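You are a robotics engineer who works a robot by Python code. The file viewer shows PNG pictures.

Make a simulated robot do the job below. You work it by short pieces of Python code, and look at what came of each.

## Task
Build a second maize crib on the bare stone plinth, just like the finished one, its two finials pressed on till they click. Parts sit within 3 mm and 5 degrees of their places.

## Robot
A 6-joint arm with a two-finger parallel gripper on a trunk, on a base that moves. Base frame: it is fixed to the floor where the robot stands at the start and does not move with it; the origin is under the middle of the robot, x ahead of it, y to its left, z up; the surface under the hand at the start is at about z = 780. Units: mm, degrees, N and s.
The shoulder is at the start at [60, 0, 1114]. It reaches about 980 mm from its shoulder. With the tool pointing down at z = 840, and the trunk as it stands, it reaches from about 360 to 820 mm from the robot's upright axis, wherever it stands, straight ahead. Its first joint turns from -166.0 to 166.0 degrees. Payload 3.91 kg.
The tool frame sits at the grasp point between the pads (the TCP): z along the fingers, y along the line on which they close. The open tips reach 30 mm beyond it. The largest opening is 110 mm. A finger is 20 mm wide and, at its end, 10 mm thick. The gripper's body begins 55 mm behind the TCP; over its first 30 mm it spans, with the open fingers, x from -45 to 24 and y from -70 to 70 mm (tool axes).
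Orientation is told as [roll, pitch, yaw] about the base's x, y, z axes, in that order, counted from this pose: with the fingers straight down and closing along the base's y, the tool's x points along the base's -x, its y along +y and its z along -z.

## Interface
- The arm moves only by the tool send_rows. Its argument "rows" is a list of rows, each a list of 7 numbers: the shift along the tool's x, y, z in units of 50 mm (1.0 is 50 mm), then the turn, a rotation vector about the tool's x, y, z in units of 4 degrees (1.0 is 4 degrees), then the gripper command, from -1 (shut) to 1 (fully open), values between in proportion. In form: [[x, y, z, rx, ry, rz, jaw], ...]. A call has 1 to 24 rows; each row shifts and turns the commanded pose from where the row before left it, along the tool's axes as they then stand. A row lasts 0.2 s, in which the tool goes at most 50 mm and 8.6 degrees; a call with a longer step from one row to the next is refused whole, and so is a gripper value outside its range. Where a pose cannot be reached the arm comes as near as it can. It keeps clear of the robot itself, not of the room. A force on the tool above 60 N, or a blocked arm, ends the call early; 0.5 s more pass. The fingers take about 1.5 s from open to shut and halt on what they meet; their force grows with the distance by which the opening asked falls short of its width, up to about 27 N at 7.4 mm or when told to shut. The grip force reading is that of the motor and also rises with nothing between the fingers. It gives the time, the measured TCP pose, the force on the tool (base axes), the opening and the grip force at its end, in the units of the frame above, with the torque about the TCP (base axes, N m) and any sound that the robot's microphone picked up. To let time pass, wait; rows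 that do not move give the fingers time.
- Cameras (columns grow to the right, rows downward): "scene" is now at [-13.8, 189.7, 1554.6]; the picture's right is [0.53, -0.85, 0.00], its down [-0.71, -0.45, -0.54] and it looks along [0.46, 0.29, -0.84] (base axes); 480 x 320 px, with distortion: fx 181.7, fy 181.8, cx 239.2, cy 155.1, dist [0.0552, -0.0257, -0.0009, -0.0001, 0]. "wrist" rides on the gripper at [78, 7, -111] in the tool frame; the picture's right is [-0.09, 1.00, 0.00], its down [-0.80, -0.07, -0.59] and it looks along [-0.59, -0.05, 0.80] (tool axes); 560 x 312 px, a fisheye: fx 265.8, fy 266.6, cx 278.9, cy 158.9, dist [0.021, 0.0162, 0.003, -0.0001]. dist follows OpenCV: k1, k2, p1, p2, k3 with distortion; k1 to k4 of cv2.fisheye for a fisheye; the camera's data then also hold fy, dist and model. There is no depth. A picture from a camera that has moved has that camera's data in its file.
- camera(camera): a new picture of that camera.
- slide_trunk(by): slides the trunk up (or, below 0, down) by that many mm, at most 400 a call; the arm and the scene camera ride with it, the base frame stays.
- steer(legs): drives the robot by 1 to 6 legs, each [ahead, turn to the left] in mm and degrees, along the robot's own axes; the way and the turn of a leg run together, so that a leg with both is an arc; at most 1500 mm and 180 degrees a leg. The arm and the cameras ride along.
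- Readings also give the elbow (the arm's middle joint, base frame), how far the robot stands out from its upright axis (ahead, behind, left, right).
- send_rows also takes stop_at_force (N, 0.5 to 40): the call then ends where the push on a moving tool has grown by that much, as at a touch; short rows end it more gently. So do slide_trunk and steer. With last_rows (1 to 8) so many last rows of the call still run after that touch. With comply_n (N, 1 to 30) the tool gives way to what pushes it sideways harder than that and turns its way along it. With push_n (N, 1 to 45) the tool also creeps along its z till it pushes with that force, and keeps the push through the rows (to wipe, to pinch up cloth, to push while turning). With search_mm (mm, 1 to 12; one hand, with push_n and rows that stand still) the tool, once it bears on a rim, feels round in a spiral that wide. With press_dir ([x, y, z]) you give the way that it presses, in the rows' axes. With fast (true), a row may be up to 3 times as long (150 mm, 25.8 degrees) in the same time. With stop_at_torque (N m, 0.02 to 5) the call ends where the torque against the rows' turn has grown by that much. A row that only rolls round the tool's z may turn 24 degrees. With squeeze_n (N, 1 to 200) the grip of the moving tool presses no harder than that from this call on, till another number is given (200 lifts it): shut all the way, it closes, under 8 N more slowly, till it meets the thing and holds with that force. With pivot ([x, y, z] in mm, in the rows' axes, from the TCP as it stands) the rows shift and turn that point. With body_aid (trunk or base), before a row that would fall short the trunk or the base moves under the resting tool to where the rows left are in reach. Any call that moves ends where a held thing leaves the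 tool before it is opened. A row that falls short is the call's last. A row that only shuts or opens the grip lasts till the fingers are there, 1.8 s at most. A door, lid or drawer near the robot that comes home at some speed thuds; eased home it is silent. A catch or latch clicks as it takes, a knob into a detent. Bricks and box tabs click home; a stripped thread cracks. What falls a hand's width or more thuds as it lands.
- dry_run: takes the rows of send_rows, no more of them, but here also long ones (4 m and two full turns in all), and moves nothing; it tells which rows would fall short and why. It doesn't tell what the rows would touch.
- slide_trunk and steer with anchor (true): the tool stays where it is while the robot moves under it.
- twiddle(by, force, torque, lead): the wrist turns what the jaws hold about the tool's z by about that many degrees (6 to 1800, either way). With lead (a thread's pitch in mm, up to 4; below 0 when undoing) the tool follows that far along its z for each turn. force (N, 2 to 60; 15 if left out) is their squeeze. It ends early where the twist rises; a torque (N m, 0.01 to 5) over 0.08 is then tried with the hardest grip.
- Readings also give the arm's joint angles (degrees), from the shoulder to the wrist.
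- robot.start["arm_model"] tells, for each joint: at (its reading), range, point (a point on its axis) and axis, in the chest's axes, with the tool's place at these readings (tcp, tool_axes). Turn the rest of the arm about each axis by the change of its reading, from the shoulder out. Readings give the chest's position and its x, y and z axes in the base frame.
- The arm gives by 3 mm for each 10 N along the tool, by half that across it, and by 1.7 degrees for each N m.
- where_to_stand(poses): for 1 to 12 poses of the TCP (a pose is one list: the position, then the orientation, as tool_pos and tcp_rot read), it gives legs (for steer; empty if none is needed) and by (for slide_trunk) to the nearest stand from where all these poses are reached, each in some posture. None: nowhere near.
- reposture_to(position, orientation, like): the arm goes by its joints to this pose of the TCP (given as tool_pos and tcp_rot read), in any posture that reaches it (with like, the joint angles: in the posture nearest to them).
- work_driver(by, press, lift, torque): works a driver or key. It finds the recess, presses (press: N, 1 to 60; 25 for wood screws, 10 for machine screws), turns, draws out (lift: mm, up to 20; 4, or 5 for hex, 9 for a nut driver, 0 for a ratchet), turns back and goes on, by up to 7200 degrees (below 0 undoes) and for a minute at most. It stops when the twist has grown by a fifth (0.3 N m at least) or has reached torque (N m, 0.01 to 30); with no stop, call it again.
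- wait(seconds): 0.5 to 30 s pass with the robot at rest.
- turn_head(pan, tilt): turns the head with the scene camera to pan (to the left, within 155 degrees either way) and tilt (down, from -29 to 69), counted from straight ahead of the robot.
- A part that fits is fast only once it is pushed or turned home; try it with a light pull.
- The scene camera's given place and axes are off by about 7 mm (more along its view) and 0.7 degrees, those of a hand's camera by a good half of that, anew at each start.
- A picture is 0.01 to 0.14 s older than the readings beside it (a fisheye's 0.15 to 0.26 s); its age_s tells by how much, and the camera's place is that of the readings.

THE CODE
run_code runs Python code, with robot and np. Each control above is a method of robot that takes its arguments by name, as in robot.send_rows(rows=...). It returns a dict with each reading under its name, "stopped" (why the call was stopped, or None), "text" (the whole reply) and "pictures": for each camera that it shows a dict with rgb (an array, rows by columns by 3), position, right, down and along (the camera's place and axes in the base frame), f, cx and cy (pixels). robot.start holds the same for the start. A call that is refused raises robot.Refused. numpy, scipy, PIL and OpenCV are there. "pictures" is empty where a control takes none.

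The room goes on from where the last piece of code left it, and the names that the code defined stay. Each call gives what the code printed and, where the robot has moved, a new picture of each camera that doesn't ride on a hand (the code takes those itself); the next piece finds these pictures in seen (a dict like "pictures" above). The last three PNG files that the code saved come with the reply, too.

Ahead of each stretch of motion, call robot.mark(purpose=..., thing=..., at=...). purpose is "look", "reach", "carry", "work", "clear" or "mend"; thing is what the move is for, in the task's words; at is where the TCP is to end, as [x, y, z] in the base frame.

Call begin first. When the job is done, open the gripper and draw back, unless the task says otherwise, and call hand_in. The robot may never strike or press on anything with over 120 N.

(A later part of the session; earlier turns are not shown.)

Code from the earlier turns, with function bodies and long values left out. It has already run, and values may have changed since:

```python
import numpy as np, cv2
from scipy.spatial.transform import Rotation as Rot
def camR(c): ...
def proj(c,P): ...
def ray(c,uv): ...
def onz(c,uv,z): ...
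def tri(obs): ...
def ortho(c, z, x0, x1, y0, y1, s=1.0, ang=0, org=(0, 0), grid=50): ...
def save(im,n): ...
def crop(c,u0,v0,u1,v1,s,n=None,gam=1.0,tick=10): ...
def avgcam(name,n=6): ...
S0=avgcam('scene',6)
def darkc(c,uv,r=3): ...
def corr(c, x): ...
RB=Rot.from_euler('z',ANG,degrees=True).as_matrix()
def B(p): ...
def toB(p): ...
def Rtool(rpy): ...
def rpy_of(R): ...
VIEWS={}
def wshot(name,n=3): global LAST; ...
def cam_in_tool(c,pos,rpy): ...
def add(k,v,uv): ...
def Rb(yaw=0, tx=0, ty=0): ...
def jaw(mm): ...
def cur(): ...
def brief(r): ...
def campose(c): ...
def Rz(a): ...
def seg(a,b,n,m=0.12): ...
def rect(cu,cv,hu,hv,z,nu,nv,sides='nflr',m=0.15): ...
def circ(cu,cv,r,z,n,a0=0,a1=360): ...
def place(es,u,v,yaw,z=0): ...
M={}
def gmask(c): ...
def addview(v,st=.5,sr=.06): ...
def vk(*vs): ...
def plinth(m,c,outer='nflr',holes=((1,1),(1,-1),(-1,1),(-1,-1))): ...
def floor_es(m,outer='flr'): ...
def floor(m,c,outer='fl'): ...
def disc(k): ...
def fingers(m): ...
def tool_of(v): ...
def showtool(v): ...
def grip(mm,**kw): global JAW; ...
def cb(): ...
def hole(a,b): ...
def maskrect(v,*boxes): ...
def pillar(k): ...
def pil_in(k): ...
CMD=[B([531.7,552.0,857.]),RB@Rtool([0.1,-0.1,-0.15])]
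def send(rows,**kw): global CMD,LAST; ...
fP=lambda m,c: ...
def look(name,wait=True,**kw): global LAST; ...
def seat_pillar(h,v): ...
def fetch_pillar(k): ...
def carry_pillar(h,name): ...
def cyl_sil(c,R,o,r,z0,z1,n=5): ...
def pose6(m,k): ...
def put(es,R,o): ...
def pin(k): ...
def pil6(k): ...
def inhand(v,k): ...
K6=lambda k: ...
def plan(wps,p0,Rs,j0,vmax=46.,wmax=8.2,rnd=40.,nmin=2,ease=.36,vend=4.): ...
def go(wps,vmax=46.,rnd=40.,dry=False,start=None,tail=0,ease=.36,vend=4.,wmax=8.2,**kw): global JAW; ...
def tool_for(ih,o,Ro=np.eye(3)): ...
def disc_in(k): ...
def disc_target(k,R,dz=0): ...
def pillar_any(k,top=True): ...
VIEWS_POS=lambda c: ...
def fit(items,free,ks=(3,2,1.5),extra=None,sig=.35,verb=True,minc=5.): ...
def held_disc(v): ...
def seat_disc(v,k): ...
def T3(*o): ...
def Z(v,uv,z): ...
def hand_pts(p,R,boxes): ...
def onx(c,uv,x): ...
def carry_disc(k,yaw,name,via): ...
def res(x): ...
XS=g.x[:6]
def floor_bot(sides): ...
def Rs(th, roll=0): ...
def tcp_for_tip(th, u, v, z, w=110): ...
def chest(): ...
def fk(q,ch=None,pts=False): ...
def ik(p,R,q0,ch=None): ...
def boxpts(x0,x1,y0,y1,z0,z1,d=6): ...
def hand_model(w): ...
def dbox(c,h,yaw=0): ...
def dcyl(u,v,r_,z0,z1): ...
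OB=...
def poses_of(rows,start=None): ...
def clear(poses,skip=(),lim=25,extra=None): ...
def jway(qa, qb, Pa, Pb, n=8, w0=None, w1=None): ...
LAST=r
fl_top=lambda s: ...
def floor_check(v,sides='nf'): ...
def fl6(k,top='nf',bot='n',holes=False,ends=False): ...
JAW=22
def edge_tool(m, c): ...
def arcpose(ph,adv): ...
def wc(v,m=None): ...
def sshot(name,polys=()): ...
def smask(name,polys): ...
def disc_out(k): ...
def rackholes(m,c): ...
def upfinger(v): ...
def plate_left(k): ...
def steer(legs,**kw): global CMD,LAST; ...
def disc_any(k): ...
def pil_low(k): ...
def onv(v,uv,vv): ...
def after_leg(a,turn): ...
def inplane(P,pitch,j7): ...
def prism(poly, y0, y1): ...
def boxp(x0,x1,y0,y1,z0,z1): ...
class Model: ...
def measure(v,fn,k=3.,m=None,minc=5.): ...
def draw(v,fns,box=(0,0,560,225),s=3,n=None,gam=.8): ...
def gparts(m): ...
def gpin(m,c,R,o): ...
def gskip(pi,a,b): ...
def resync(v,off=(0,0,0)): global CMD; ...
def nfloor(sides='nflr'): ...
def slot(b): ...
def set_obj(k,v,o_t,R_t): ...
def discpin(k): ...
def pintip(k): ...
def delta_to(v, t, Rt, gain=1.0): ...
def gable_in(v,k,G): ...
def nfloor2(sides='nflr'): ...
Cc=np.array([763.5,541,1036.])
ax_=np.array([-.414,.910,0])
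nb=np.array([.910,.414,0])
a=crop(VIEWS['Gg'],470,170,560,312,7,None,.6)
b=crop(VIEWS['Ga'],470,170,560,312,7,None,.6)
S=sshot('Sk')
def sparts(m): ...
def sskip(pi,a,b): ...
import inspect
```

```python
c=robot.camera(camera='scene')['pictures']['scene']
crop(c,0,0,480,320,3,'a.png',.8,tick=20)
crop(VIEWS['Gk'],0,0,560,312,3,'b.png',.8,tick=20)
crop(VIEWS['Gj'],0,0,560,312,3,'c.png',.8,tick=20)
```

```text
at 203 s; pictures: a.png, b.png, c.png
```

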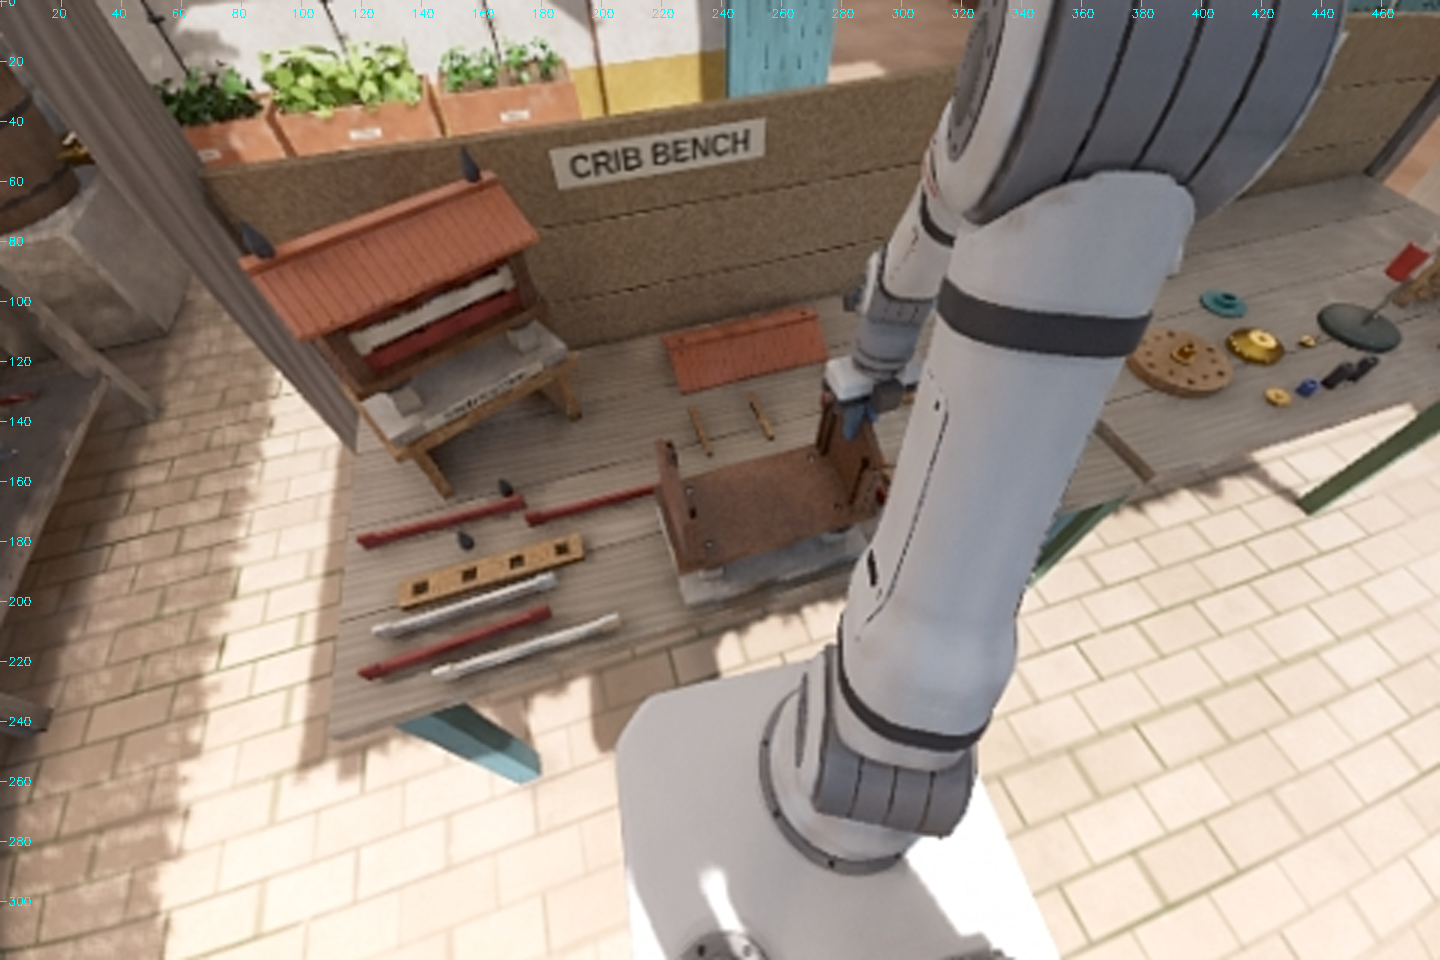

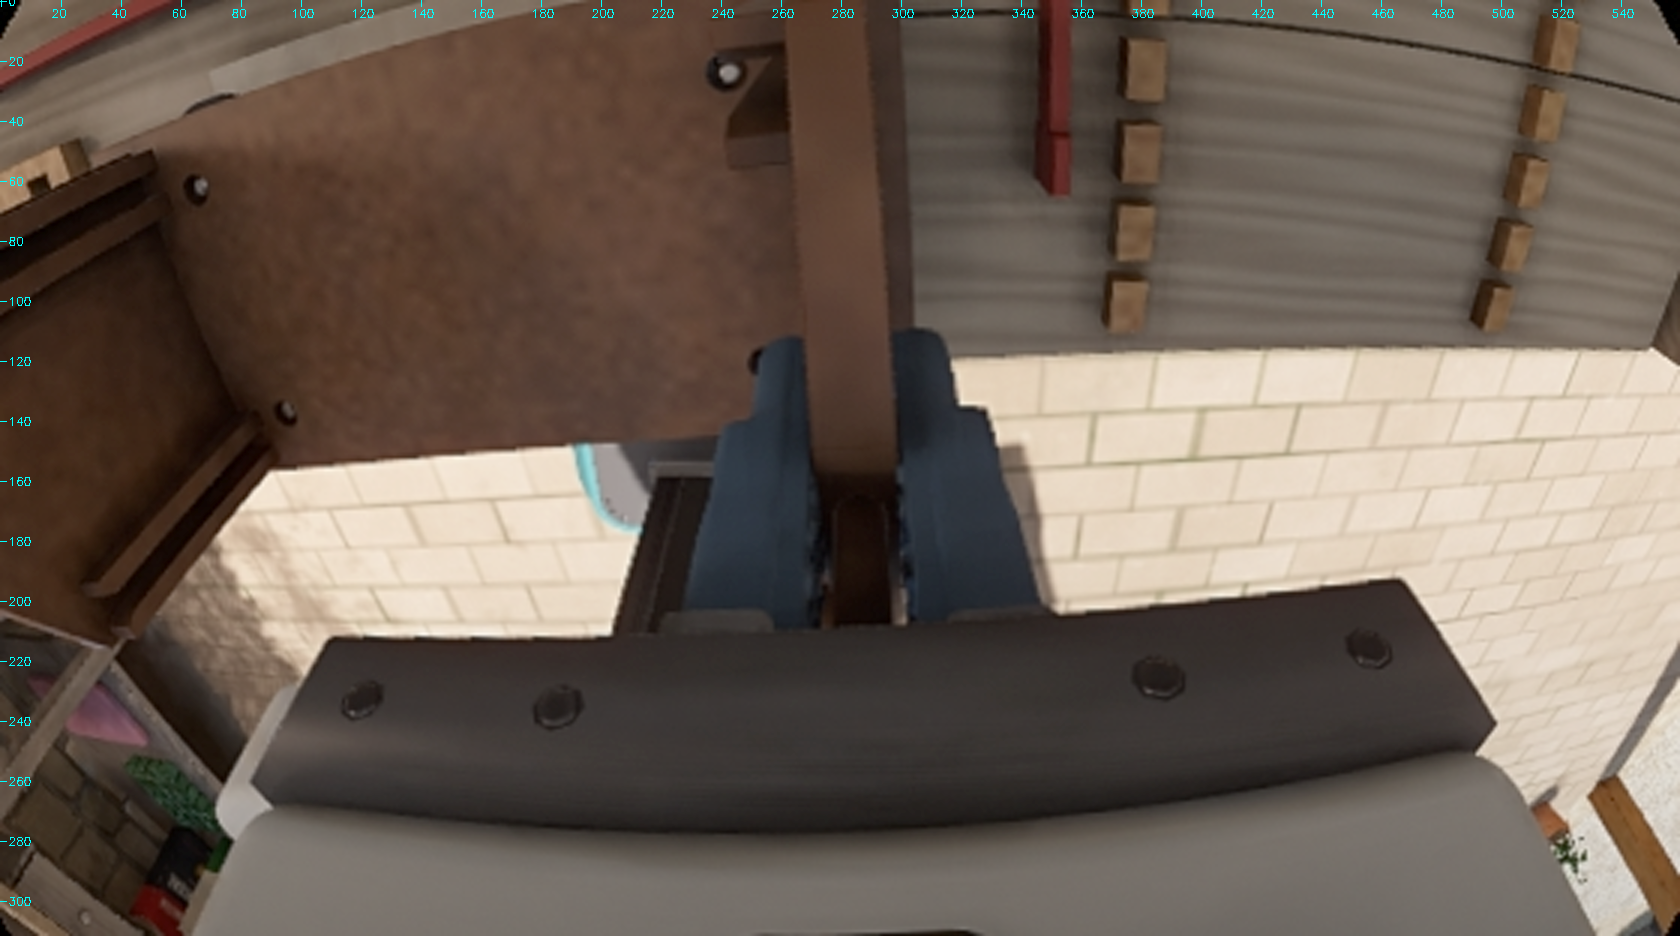

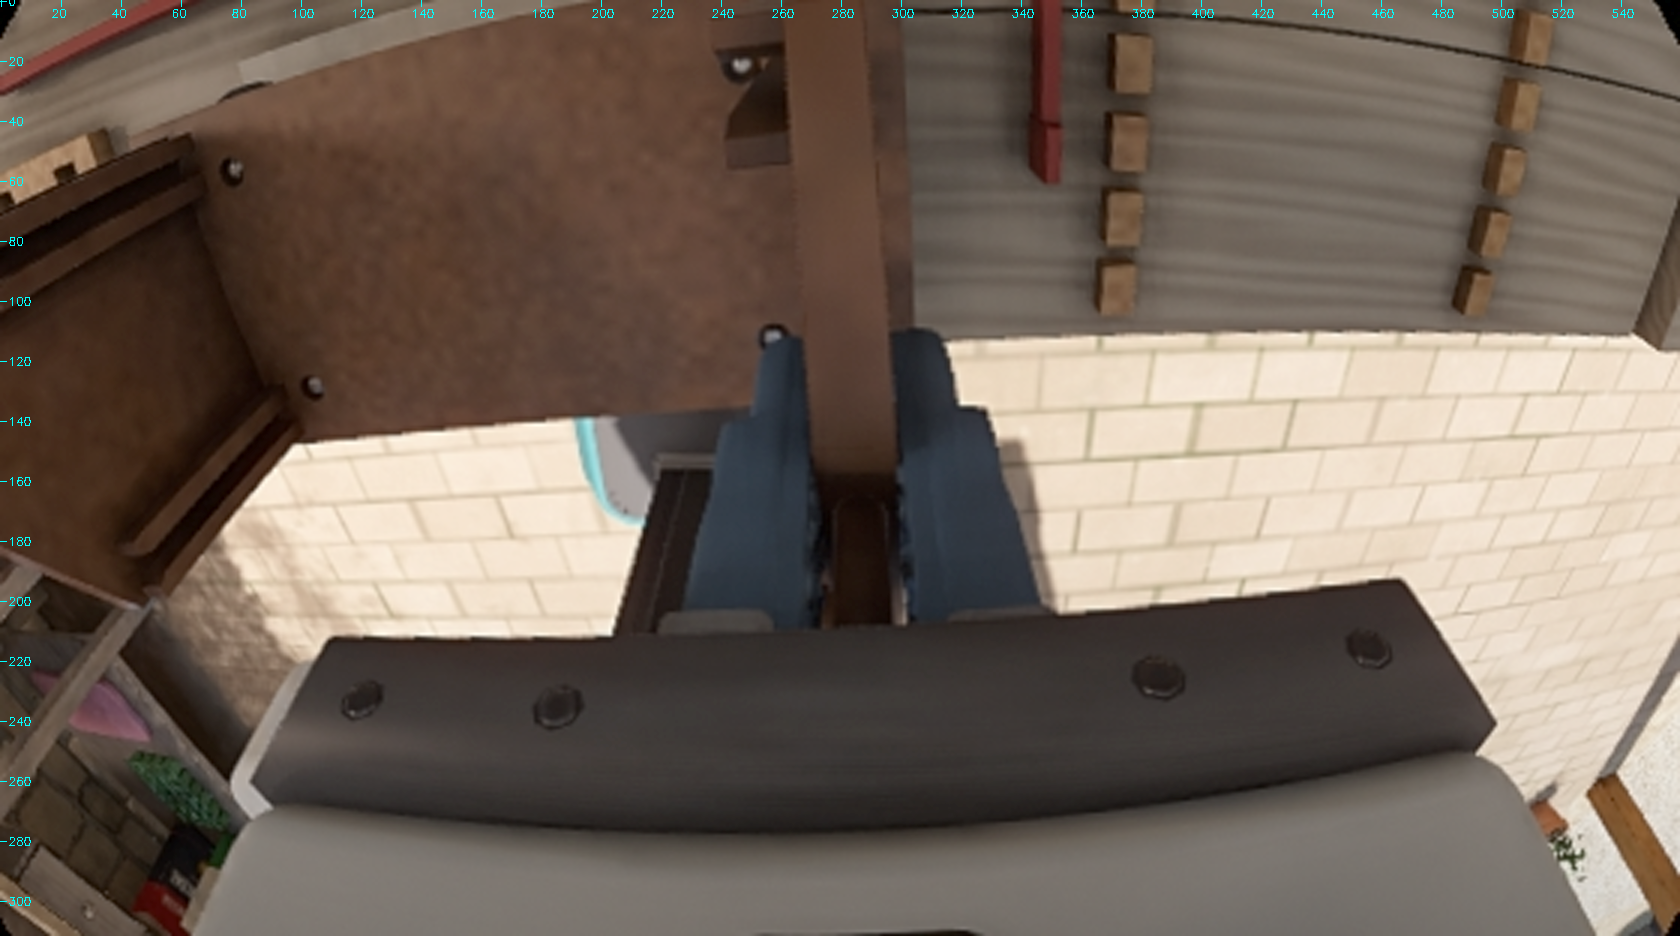

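```python
def setslat(k,a,b,z=780.):
    a=np.array(a,float);b=np.array(b,float);c=(a+b)/2;d=b-a
    M.update({k+'_u':c[0],k+'_v':c[1],k+'_z':z,k+'_a':np.degrees(np.arctan2(d[1],d[0])),k+'_rx':0.,k+'_ry':0.})
for k,a,b in [('r1',(453.6,-39.6),(703,-43.8)),('r2',(595.5,279.7),(598.7,524.6)),('r3',(636.8,528.8),(635.7,775.7)),('r4',(434.8,511.6),(419.5,760.3)),('w1',(480.9,496.9),(473.6,749)),('w2',(388.9,420.5),(387.1,668.3))]: setslat(k,a,b)
SL={k:Model(k,sparts,skip=sskip) for k in['r1','r2','r3','r4','w1','w2']}
def bbox(v,fn,pad=10):
    c=wc(v); q=proj(c,fn(M,c)[0]@RB.T); q=q[(q[:,0]>0)&(q[:,0]<560)&(q[:,1]>0)&(q[:,1]<230)]
    if len(q)==0: return None
    a=np.maximum(q.min(0)-pad,0).astype(int); b=np.minimum(q.max(0)+pad,[560,312]).astype(int); return (a[0],a[1],b[0],b[1]),len(q)
for v in VIEWS:
    if v[0]=='S': continue
    try: print(v,toB(wc(v)['position']).round(0),{k:(bbox(v,SL[k]) or (0,0))[1] for k in SL})
    except Exception as e: print(v,e)
```

```text
W0 [ 413. -105. 1229.] {'r1': 135, 'r2': 84, 'r3': 0, 'r4': 0, 'w1': 0, 'w2': 0}
W1 [ 448.  345. 1229.] {'r1': 152, 'r2': 152, 'r3': 152, 'r4': 71, 'w1': 152, 'w2': 0}
P1a [ 453.  489. 1050.] {'r1': 62, 'r2': 152, 'r3': 152, 'r4': 0, 'w1': 152, 'w2': 0}
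P1b [458. 484. 960.] {'r1': 6, 'r2': 152, 'r3': 152, 'r4': 0, 'w1': 121, 'w2': 0}
P1c [442.  75. 992.] {'r1': 128, 'r2': 92, 'r3': 0, 'r4': 0, 'w1': 0, 'w2': 0}
P1d [445.  75. 968.] {'r1': 110, 'r2': 77, 'r3': 0, 'r4': 0, 'w1': 0, 'w2': 0}
P2b [457. 556. 960.] {'r1': 0, 'r2': 152, 'r3': 152, 'r4': 0, 'w1': 152, 'w2': 0}
P2c [345.  75. 994.] {'r1': 82, 'r2': 140, 'r3': 31, 'r4': 0, 'w1': 0, 'w2': 0}
P2d [346.  73. 992.] {'r1': 80, 'r2': 134, 'r3': 28, 'r4': 0, 'w1': 0, 'w2': 0}
P2e [348.  77. 979.] {'r1': 74, 'r2': 117, 'r3': 18, 'r4': 0, 'w1': 0, 'w2': 0}
P3b [459. 625. 963.] {'r1': 0, 'r2': 152, 'r3': 152, 'r4': 0, 'w1': 152, 'w2': 0}
P3c [445. 273. 991.] {'r1': 111, 'r2': 152, 'r3': 81, 'r4': 24, 'w1': 47, 'w2': 0}
P4b [458. 697. 960.] {'r1': 0, 'r2': 115, 'r3': 152, 'r4': 39, 'w1': 152, 'w2': 0}
P4c [348. 267. 989.] {'r1': 76, 'r2': 115, 'r3': 128, 'r4': 62, 'w1': 81, 'w2': 90}
P4d [346. 270. 968.] {'r1': 66, 'r2': 52, 'r3': 83, 'r4': 50, 'w1': 70, 'w2': 77}
D2a [ 417. -211.  976.] {'r1': 118, 'r2': 0, 'r3': 0, 'r4': 0, 'w1': 0, 'w2': 0}
D2b [ 417. -212.  912.] {'r1': 0, 'r2': 0, 'r3': 0, 'r4': 0, 'w1': 0, 'w2': 0}
D2t [ 417. -210.  912.] {'r1': 0, 'r2': 0, 'r3': 0, 'r4': 0, 'w1': 0, 'w2': 0}
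D2c [ 468. -291.  912.] {'r1': 0, 'r2': 0, 'r3': 0, 'r4': 0, 'w1': 0, 'w2': 0}
D2d [ 469. -292.  913.] {'r1': 0, 'r2': 0, 'r3': 0, 'r4': 0, 'w1': 0, 'w2': 0}
D2e [ 398.    0. 1022.] {'r1': 105, 'r2': 0, 'r3': 0, 'r4': 0, 'w1': 0, 'w2': 0}
D2f [397.   2. 991.] {'r1': 99, 'r2': 0, 'r3': 0, 'r4': 0, 'w1': 0, 'w2': 0}
D1a [ 572. -198.  983.] {'r1': 152, 'r2': 0, 'r3': 0, 'r4': 0, 'w1': 0, 'w2': 0}
D1b [ 576. -197.  913.] {'r1': 76, 'r2': 0, 'r3': 0, 'r4': 0, 'w1': 0, 'w2': 0}
D1c [ 476.   11. 1023.] {'r1': 86, 'r2': 11, 'r3': 0, 'r4': 0, 'w1': 0, 'w2': 30}
D1d [478.  12. 991.] {'r1': 86, 'r2': 0, 'r3': 0, 'r4': 0, 'w1': 0, 'w2': 4}
D4a [659. 378. 916.] {'r1': 0, 'r2': 27, 'r3': 50, 'r4': 0, 'w1': 0, 'w2': 0}
D4b [658. 379. 913.] {'r1': 0, 'r2': 25, 'r3': 48, 'r4': 0, 'w1': 0, 'w2': 0}
D4c [ 343.  274. 1025.] {'r1': 99, 'r2': 152, 'r3': 148, 'r4': 74, 'w1': 92, 'w2': 102}
D4d [344. 275. 992.] {'r1': 83, 'r2': 112, 'r3': 103, 'r4': 56, 'w1': 76, 'w2': 84}
D3a [780. 292. 914.] {'r1': 0, 'r2': 0, 'r3': 0, 'r4': 0, 'w1': 0, 'w2': 0}
D3b [781. 293. 914.] {'r1': 0, 'r2': 0, 'r3': 0, 'r4': 0, 'w1': 0, 'w2': 0}
D3c [ 468.  331. 1023.] {'r1': 18, 'r2': 92, 'r3': 0, 'r4': 0, 'w1': 0, 'w2': 0}
D3d [469. 331. 993.] {'r1': 0, 'r2': 93, 'r3': 0, 'r4': 0, 'w1': 0, 'w2': 0}
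Fa [515. 226. 908.] {'r1': 5, 'r2': 0, 'r3': 0, 'r4': 0, 'w1': 0, 'w2': 0}
Fb [523. 225. 897.] {'r1': 0, 'r2': 0, 'r3': 0, 'r4': 0, 'w1': 0, 'w2': 0}
Fc [548. 226. 894.] {'r1': 0, 'r2': 0, 'r3': 0, 'r4': 0, 'w1': 0, 'w2': 0}
Fd [545. 225. 898.] {'r1': 0, 'r2': 0, 'r3': 0, 'r4': 0, 'w1': 0, 'w2': 0}
Fe [624. 226. 973.] {'r1': 0, 'r2': 0, 'r3': 0, 'r4': 0, 'w1': 0, 'w2': 0}
Ff [634. 225. 961.] {'r1': 0, 'r2': 0, 'r3': 0, 'r4': 0, 'w1': 0, 'w2': 0}
Fg [533. 273. 930.] {'r1': 0, 'r2': 0, 'r3': 0, 'r4': 0, 'w1': 0, 'w2': 0}
Fh [291. 252. 929.] {'r1': 98, 'r2': 0, 'r3': 0, 'r4': 0, 'w1': 0, 'w2': 0}
Fi [293. 255. 895.] {'r1': 94, 'r2': 0, 'r3': 0, 'r4': 0, 'w1': 0, 'w2': 0}
Fj [292. 255. 881.] {'r1': 94, 'r2': 0, 'r3': 0, 'r4': 0, 'w1': 0, 'w2': 0}
Ga [ 417.   -8. 1130.] {'r1': 152, 'r2': 152, 'r3': 100, 'r4': 9, 'w1': 42, 'w2': 45}
Gb [ 615. -109. 1130.] {'r1': 52, 'r2': 21, 'r3': 0, 'r4': 0, 'w1': 0, 'w2': 0}
Gc [ 647. -112. 1031.] {'r1': 44, 'r2': 0, 'r3': 0, 'r4': 0, 'w1': 0, 'w2': 0}
Gd [ 649. -113. 1031.] {'r1': 40, 'r2': 0, 'r3': 0, 'r4': 0, 'w1': 0, 'w2': 0}
Ge [ 393.  306. 1140.] {'r1': 152, 'r2': 152, 'r3': 152, 'r4': 143, 'w1': 152, 'w2': 21}
Gf [ 393.  307. 1137.] {'r1': 152, 'r2': 152, 'r3': 152, 'r4': 151, 'w1': 152, 'w2': 53}
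Gg [ 394.  307. 1119.] {'r1': 152, 'r2': 152, 'r3': 152, 'r4': 138, 'w1': 152, 'w2': 60}
Gh [ 643. -210. 1031.] {'r1': 48, 'r2': 0, 'r3': 0, 'r4': 0, 'w1': 0, 'w2': 0}
Gi [ 648. -215. 1031.] {'r1': 45, 'r2': 0, 'r3': 0, 'r4': 0, 'w1': 0, 'w2': 0}
Gj [ 543.   41. 1139.] {'r1': 56, 'r2': 75, 'r3': 0, 'r4': 80, 'w1': 66, 'w2': 146}
Gk [ 543.   39. 1119.] {'r1': 56, 'r2': 57, 'r3': 0, 'r4': 66, 'w1': 53, 'w2': 132}
at 203 s; pictures: none, as the robot has not moved
```

```python
def showk(v,fns,n,pad=12,W=1500,gam=.8):
    b=bbox(v,fns[0],pad)[0]; s=int(np.clip(min(W/(b[2]-b[0]),900/(b[3]-b[1])),2,10))
    draw(v,fns,b,s,n,gam)
showk('D1a',[SL['r1']],'a.png'); showk('P1c',[SL['r1']],'b.png'); showk('P3b',[SL['w1']],'c.png')
```

```text
at 203 s; pictures: a.png, b.png, c.png
```

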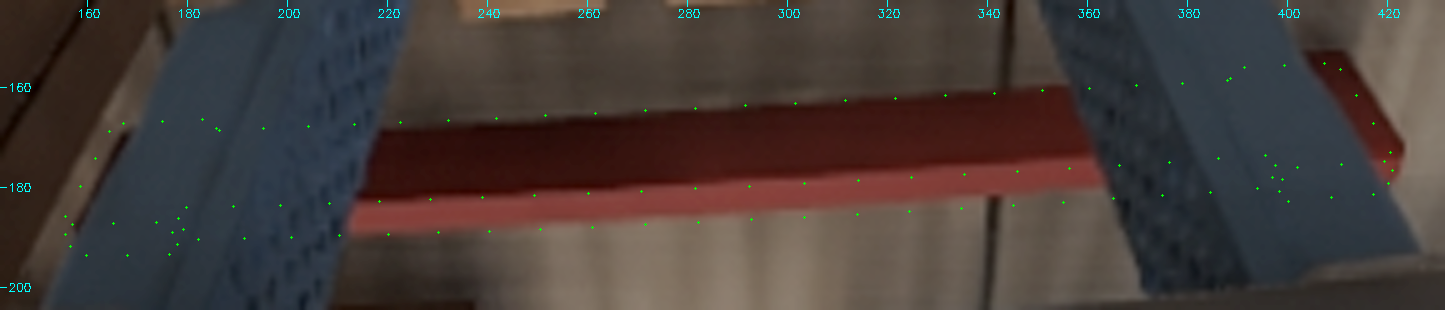

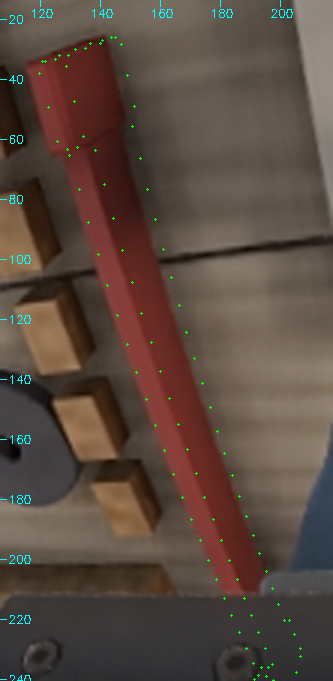

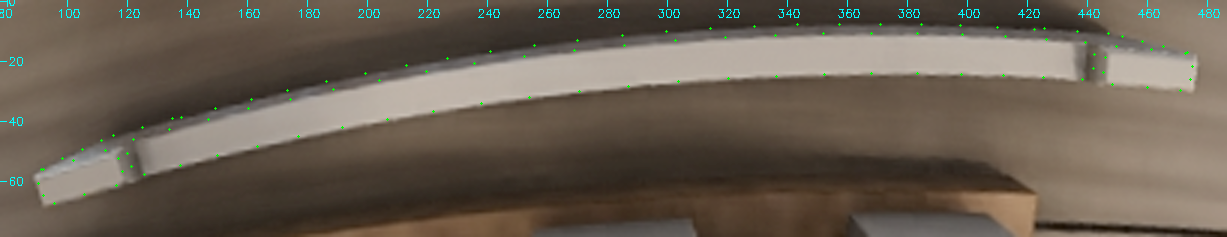

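```python
for v in ['P1d','Gb','Gd','Gk','Ga','D2e','D1c','Gh']:
    pass
ims=[]
for v in ['Gb','Gd','Gk','Ga','D2e','D1c','Gh','P2d']:
    b=bbox(v,SL['r1'],12)[0]; s=int(np.clip(min(480/(b[2]-b[0]),480/(b[3]-b[1])),2,8))
    im=draw(v,[SL['r1']],b,s,None,.8); o=np.zeros((490,490,3),np.uint8); im=im[:490,:490]; o[:im.shape[0],:im.shape[1]]=im; cv2.putText(o,v,(400,480),0,.8,(255,255,0),2); ims.append(o)
save(np.vstack([np.hstack(ims[:4]),np.hstack(ims[4:])]),'a.png')
```

```text
at 203 s; pictures: a.png
```

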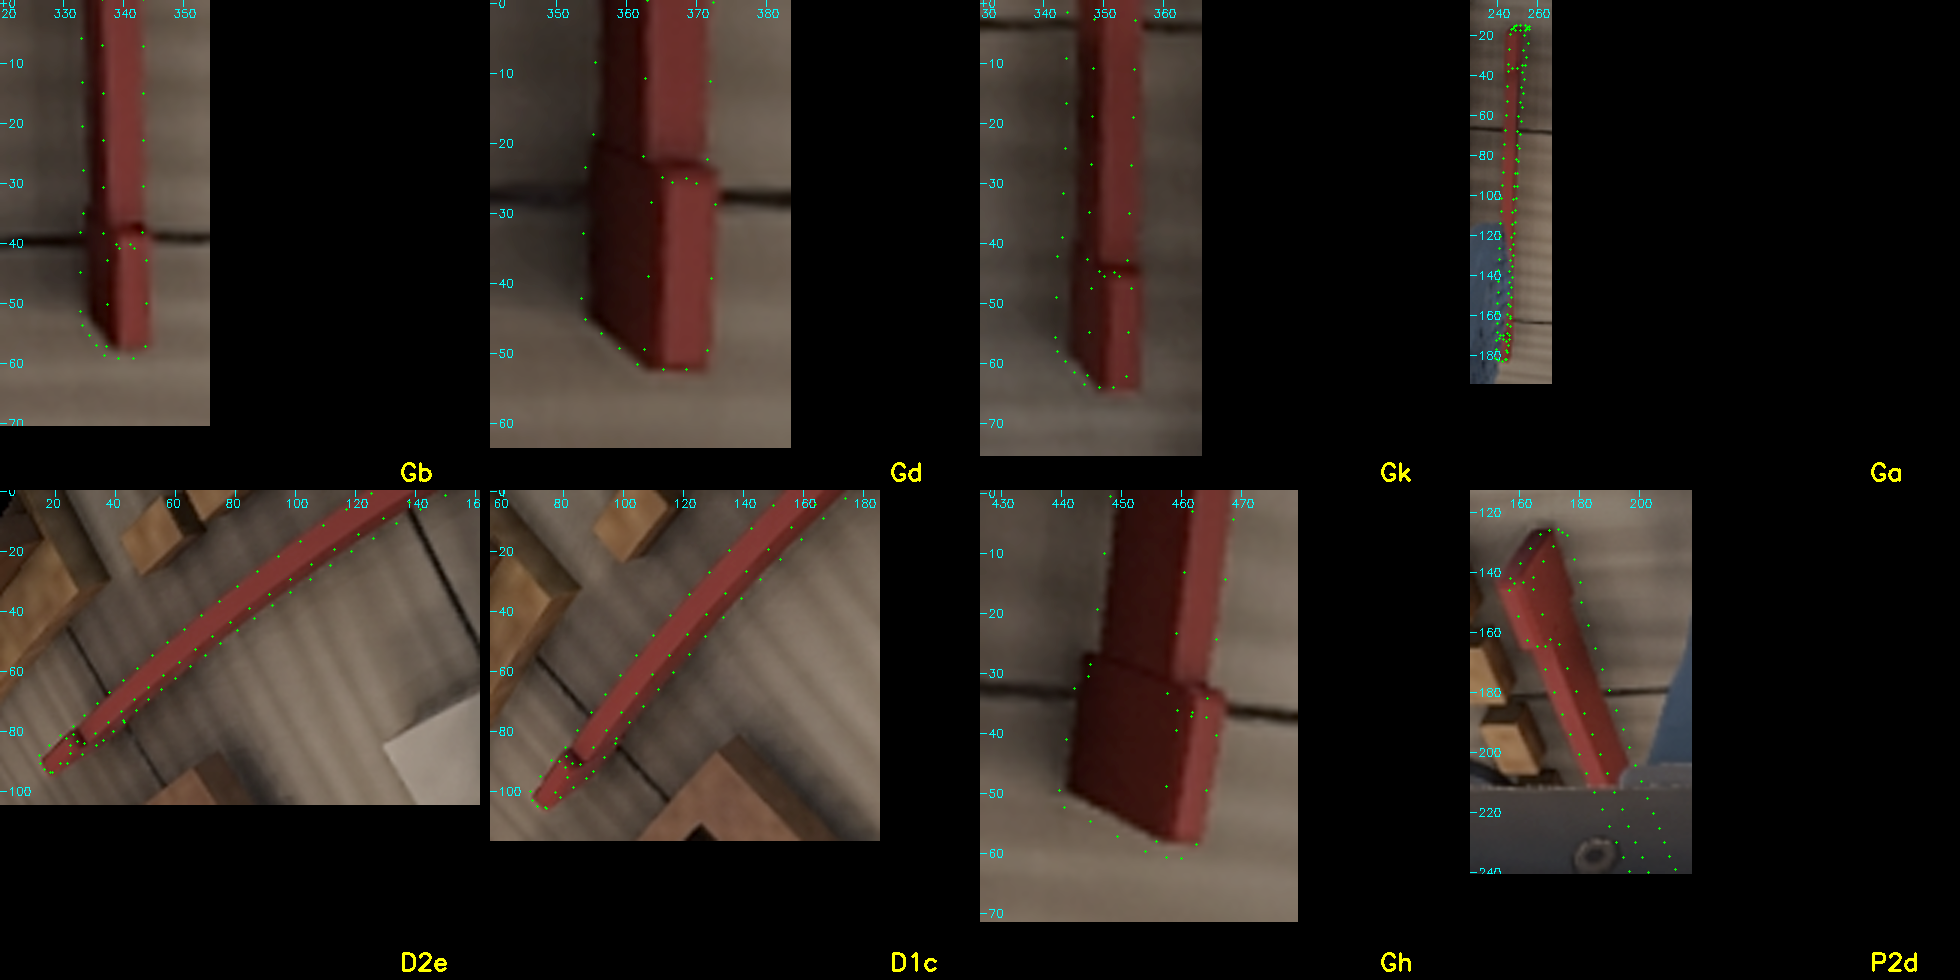

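```python
M['stm']=3.6
def sparts(m):
    L,t,H,E=m['sL'],m['st'],m['sH'],m['sE']
    return [boxp(-L,-L+E,-t,t,0,H),boxp(L-E,L,-t,t,0,H),boxp(-L+E,L-E,-m['stm'],m['stm'],m['snb'],H-m['sn'])]
SL={k:Model(k,sparts,skip=sskip) for k in SL}
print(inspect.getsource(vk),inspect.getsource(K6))
V1=['Gb','Gd','Gk','Gj','Ga','D2e','D1c','Gh','Gi','P2d','P1c','P1d','D1a']
Msave=dict(M)
it=[(v,SL['r1']) for v in V1]
fit(it,['r1_u','r1_v','r1_a'],ks=(3,2))
fit(it,['r1_u','r1_v','r1_a','sL','st','sH','sE','sn','snb','stm'],ks=(2,1.5,1.5));
V2=['P1a','P1b','P2b','P3b','P4b','Ge','Gf','Gg','P3c']
it2=[(v,SL['w1']) for v in V2]
fit(it2,['w1_u','w1_v','w1_a'],ks=(3,2))
fit(it2,['w1_u','w1_v','w1_a','sL','st','sH','sE','sn','snb','stm'],ks=(2,1.5,1.5));
showk('P3b',[SL['w1']],'a.png');showk('P1a',[SL['w1']],'b.png');showk('Gf',[SL['w1']],'c.png')
```

```text
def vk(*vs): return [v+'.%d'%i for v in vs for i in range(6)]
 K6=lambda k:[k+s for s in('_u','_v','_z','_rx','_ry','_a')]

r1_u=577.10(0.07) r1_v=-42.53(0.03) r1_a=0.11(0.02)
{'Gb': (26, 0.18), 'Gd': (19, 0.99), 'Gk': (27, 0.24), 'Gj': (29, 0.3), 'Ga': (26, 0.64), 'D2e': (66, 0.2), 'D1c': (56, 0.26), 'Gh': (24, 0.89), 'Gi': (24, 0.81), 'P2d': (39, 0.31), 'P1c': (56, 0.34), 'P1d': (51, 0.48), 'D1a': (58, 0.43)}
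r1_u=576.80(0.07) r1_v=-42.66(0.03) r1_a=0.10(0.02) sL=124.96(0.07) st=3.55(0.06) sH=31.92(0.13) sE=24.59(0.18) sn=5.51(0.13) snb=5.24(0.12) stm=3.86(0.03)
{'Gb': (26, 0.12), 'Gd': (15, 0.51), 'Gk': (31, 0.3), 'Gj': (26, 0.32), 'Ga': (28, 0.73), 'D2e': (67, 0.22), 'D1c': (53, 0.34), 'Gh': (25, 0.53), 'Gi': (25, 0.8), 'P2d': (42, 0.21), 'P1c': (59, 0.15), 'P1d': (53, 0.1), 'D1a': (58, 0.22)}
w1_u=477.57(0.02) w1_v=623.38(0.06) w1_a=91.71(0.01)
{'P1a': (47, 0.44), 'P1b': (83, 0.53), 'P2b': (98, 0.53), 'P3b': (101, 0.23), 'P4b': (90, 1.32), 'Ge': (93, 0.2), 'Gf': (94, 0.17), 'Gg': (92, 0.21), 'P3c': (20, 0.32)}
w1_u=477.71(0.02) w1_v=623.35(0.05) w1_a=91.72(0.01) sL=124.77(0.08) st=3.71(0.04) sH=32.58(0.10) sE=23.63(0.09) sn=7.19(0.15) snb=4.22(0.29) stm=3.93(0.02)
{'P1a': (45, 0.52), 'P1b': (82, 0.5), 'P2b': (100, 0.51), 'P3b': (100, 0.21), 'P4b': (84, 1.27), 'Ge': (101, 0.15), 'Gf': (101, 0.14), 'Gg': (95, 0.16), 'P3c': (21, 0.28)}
at 203 s; pictures: a.png, b.png, c.png
```

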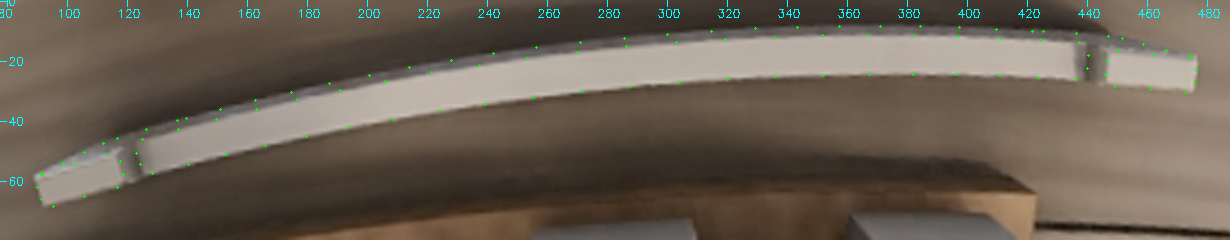

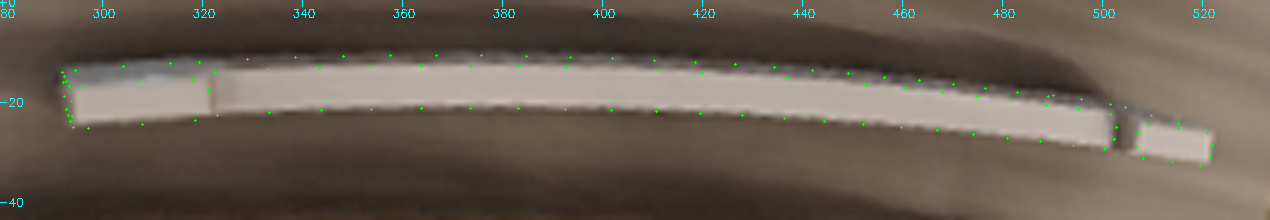

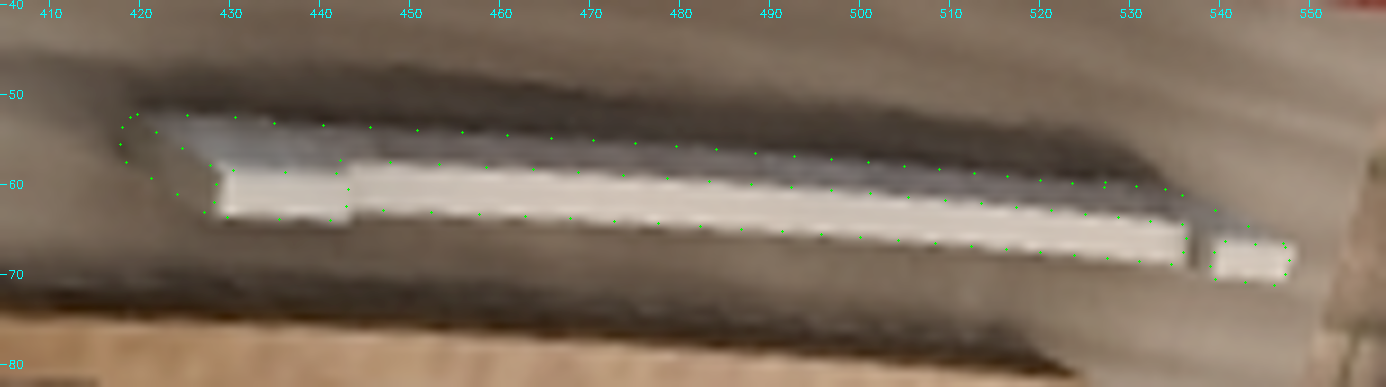

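```python
M.update(sL=124.9,st=3.85,stm=3.95,sH=32.2,sE=24.0,sn=6.0,snb=5.5)
s=slot(-1); M.update(g2_u=s[0],g2_v=s[1],g2_z=s[2],g2_a=M['N_a']+180,g2_rx=0.,g2_ry=0.)
for g in('g1','g2'):
    u,v=M[g+'_u'],M[g+'_v']; z=M['N_z']; sg=1 if g=='g1' else -1
    def mk(u,v,z,sg):
        def f(P):
            q=(P-[u,v,z])@Rz(M['N_a']); x=np.abs(q[:,0])
            d1=np.maximum.reduce([x-69.3,(q[:,2]-149.1+x*.575)*.867,q[:,2]-144.5,-q[:,2]]); d2=np.abs(q[:,1])-6
            a=np.stack([d1,d2],1); return np.linalg.norm(np.maximum(a,0),axis=1)+np.minimum(a.max(1),0)
        return f
    OB[g]=mk(u,v,z,sg); OB[g+'pin']=dcyl(u,v,4,z+140,z+170)
    OB[g+'postN']=dbox((u-55.6,v-sg*12,z+52.5),(13,6,52.5),M['N_a']); OB[g+'postF']=dbox((u+55.6,v-sg*12,z+52.5),(13,6,52.5),M['N_a'])
OB.pop('g1top',None)
OFFC,TILT=38.,15.
def pickpose(k,flip=False,off=None,tilt=None,z=34.5):
    off=OFFC if off is None else off; tilt=TILT if tilt is None else tilt
    if flip: M[k+'_a']+=180
    a=M[k+'_a']; return np.array([M[k+'_u'],M[k+'_v'],780.])+Rz(a)@[off,0,z],Rb(a-180,0,tilt)
for k in SL:
    vs=[v for v in VIEWS if v[0] in 'GDP' and (bbox(v,SL[k]) or (0,0))[1]>45 and v not in('P4b','P1a','P1b','P2b')]
    fit([(v,SL[k]) for v in vs],[k+'_u',k+'_v',k+'_a'],ks=(4,3,2,1.5))
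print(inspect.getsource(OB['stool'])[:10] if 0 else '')
resync('Gk'); print(cb(),rpy_of(RB.T@CMD[1]))
p,R=pickpose('r1'); print(p)
c0=cb()
wps=[(c0+[6,0,50],CMD[1],30),((590,30,1070),Rb(-180,0,6),30),(p+[0,0,130],R,26),(p,R,26)]
rows,_=plan([(B(w[0]),)+tuple(w[1:]) for w in wps],CMD[0],CMD[1],30)
clear(poses_of(rows)); print(len(rows)); go(wps,dry=True)
# teeth near r1
print([Z('Gk',uv,z) for uv in[(372,42),(370,103)] for z in(780,800,810)])
```

```text
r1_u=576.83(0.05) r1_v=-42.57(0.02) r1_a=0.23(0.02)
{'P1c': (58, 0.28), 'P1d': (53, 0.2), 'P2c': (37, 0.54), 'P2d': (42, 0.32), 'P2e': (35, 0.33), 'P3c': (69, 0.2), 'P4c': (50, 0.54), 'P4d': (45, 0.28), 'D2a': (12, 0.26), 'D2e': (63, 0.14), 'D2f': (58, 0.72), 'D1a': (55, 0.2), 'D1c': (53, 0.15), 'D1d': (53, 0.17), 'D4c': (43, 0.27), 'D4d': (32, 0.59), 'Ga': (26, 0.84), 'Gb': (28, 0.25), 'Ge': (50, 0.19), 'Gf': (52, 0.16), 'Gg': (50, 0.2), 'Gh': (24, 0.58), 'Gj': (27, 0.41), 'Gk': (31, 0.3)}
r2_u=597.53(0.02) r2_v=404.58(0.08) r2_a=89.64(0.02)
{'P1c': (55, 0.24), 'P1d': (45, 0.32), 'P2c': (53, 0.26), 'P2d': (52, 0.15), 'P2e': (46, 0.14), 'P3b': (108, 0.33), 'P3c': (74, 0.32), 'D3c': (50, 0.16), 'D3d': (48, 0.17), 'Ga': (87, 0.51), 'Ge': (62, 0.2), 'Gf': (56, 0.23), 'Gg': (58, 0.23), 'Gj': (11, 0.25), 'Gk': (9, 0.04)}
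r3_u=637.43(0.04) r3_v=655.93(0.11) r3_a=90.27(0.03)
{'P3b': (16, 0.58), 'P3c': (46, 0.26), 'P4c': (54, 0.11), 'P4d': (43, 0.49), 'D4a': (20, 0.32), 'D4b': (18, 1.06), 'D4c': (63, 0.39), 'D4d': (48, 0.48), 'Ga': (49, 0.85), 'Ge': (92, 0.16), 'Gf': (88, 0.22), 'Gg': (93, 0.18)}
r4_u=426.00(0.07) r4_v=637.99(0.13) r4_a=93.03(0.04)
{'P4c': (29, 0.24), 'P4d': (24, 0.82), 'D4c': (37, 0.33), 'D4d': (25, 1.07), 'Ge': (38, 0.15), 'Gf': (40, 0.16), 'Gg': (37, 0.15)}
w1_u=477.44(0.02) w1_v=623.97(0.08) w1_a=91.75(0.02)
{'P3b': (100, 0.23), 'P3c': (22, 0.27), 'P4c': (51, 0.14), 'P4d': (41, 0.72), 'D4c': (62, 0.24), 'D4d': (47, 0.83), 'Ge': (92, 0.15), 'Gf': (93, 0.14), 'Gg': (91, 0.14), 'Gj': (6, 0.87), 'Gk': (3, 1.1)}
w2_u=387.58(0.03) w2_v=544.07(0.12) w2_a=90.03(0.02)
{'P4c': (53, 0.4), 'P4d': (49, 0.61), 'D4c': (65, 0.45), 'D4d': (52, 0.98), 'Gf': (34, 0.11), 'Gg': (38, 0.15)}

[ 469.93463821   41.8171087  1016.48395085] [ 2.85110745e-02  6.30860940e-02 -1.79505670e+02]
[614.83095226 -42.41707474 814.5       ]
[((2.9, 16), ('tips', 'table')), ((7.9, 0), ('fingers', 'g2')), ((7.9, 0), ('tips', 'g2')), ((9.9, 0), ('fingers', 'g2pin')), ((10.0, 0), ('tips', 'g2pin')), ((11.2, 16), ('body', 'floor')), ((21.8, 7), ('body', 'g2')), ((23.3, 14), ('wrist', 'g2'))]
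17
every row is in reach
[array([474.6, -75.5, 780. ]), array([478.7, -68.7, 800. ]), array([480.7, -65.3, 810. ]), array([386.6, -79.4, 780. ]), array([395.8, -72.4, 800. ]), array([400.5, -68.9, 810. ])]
at 203 s; pictures: scene
```

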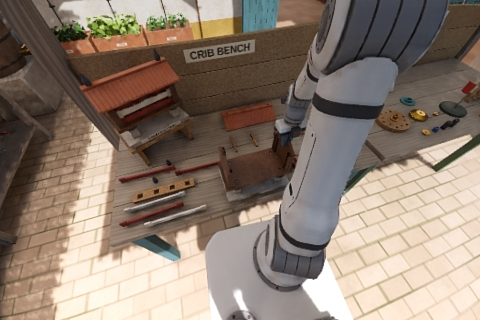

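```python
c0=cb()
robot.mark(purpose='clear',thing='right gable',at=list(B(c0+[6,0,50])))
grip(30)
p,R=pickpose('r1',z=37.)
robot.mark(purpose='reach',thing='red slat',at=list(B(p)))
wps=[(c0+[6,0,50],CMD[1],30),((590,30,1070),Rb(-180,0,6),30),(p+[2,-3,130],R,26),(p,R,26)]
go(wps)
look('R1a')
draw('R1a',[SL['r1'],nfloor()],n='a.png');
```

```text
t 204.2 tcp(b) [ 469.    40.4 1016.3] rpy(b) [ 0.000e+00  1.000e-01 -1.795e+02] F(b) [0.4 0.1 0.1] M(b) [0.02 0.   0.  ] w 29.7 gf 0.0 stop None
   > mean force: [0.05, -0.38, -0.45]
   > joints allow a turn about the tool's z of: [20.0, -320.0]
   cmd [ 469.9   41.8 1016.5] [ 3.0000e-02  6.0000e-02 -1.7951e+02]
rows 17
t 208.1 tcp(b) [612.3 -44.7 818.2] rpy(b) [ 1.000e-01  1.510e+01 -1.798e+02] F(b) [ 0.1 -0.4 -0.1] M(b) [ 0.    0.01 -0.02] w 26.7 gf 0.0 stop None
   > joints allow a turn about the tool's z of: [50.0, -290.0]
   cmd [614.8 -42.4 817. ] [   0.     15.   -179.77]
mean force [ 0.31 -0.56  0.4 ] M [-0.028  0.012  0.   ]
R1a cam-derived tcp [612.25 -41.62 817.08] [ 1.0000e-02  1.5130e+01 -1.7977e+02]
at 209 s; pictures: scene, R1a.png, a.png
```

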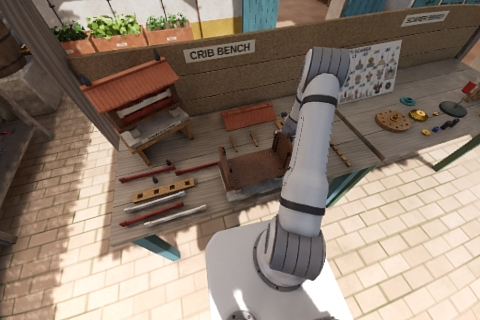

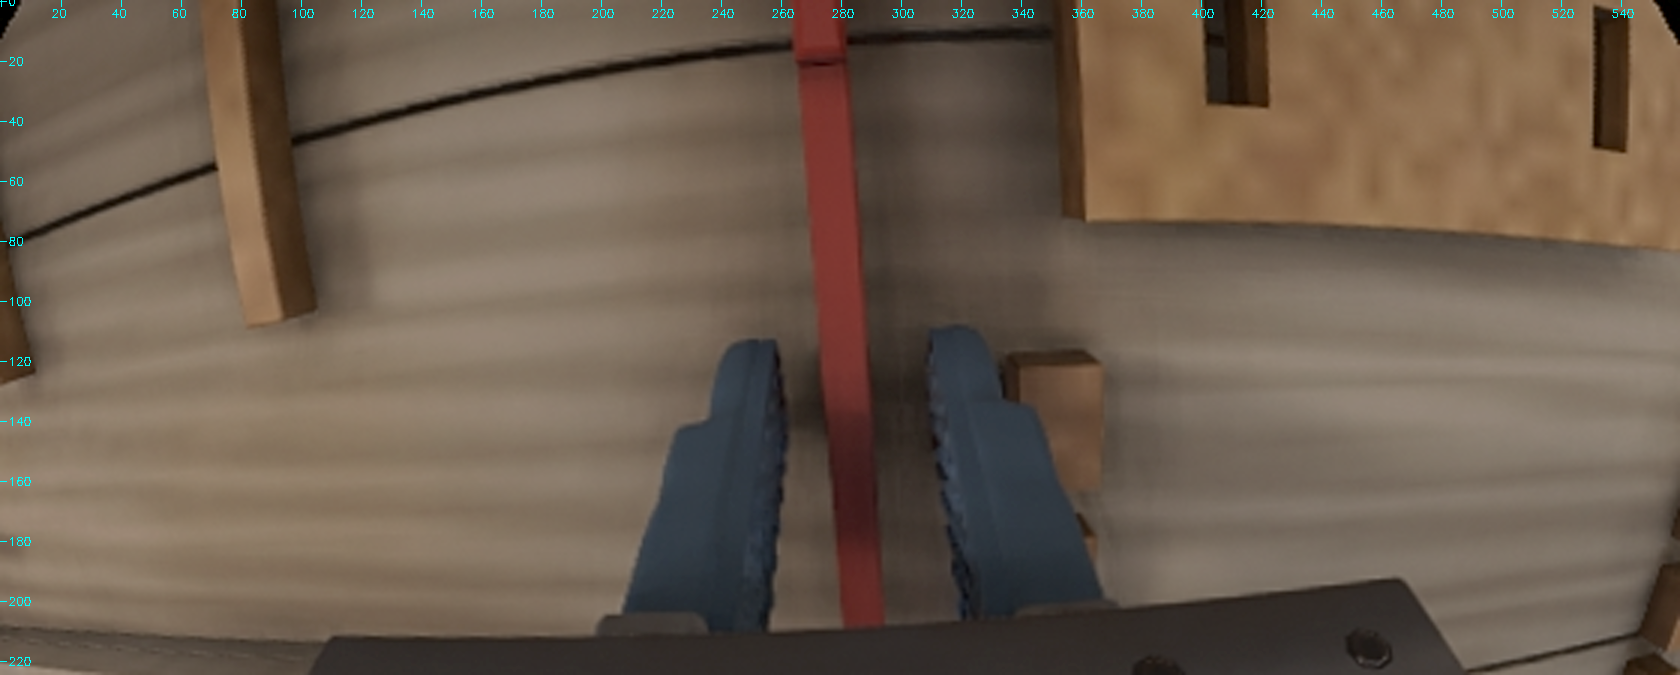

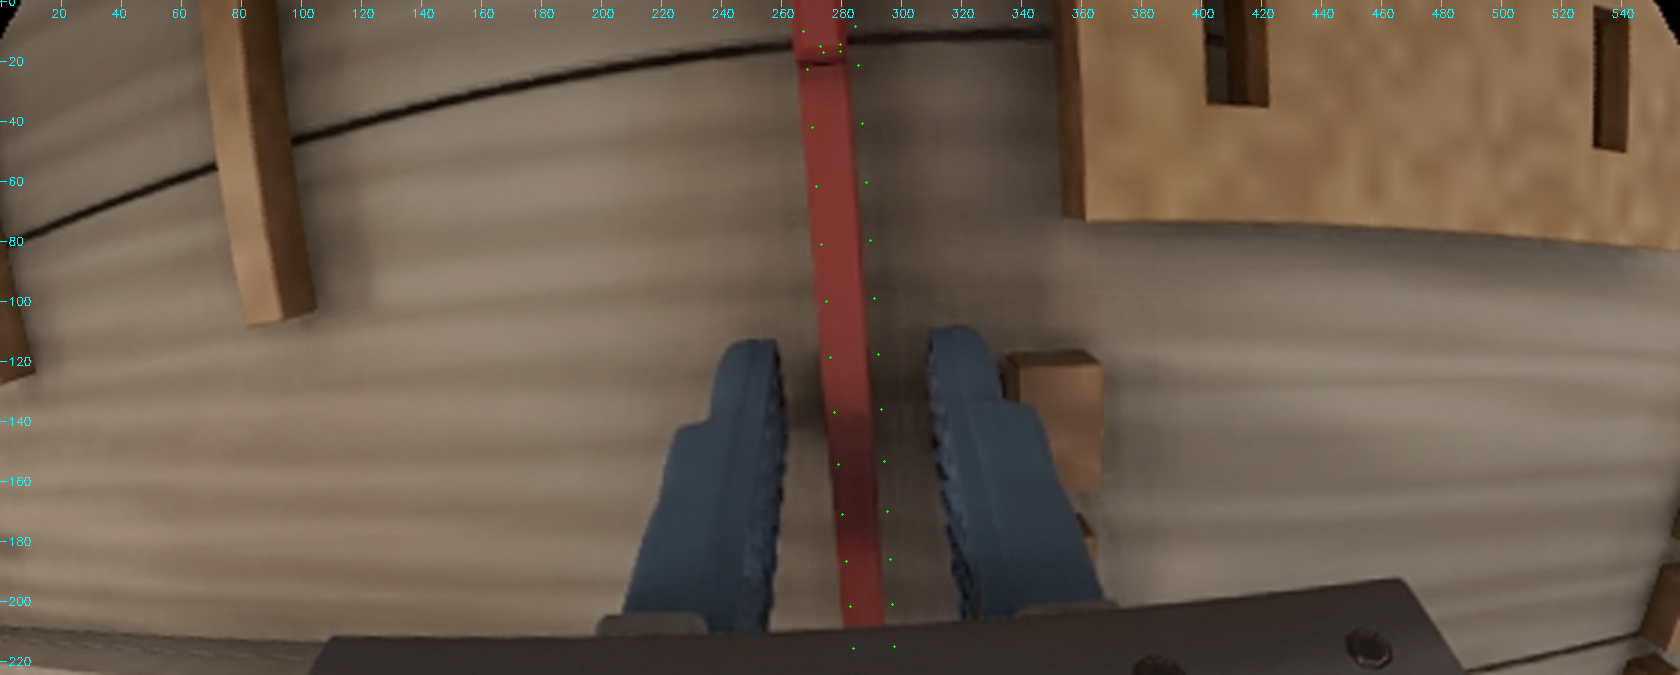

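```python
fit([('R1a',SL['r1'])],['r1_u','r1_v','r1_a'],ks=(5,3,2))
grip(0)
look('R1b',show=False)
fit([('R1b',SL['r1'])],['r1_u','r1_v','r1_a'],ks=(4,3,2))
draw('R1b',[SL['r1']],(220,0,340,215),5,'a.png');
draw('R1b',[],(245,0,305,40),16,'b.png');
ih=inhand('R1b','r1'); print(ih[0].round(2),Rot.from_matrix(ih[1]).as_euler('xyz',degrees=True).round(2)); showtool('R1b')
```

```text
r1_u=574.61(0.57) r1_v=-41.05(0.12) r1_a=0.65(0.10)
{'R1a': (33, 0.27)}
t 209.3 tcp(b) [613.5 -45.8 817.5] rpy(b) [ 1.000e-01  1.510e+01 -1.798e+02] F(b) [-0.4 -0.3 -0.4] M(b) [-0.04 -0.03  0.  ] w 6.7 gf 27.1 stop None
   > mean force: [0.13, -0.16, 0.18]
   > joints allow a turn about the tool's z of: [50.0, -290.0]
   cmd [614.8 -42.4 817. ] [   0.     15.   -179.77]
mean force [-0.16 -0.37  1.4 ] M [0.011 0.104 0.04 ]
R1b cam-derived tcp [612.42 -41.7  816.79] [ 1.0000e-02  1.5110e+01 -1.7975e+02]
r1_u=574.71(0.55) r1_v=-41.49(0.14) r1_a=-0.42(0.11)
{'R1b': (21, 0.29)}
[-45.99  -0.38  25.69] [179.83 -15.11   0.69]
R1b tool [612.42 -41.7  816.79] [ 1.0000e-02  1.5110e+01 -1.7975e+02]
at 210 s; pictures: scene, a.png, b.png
```

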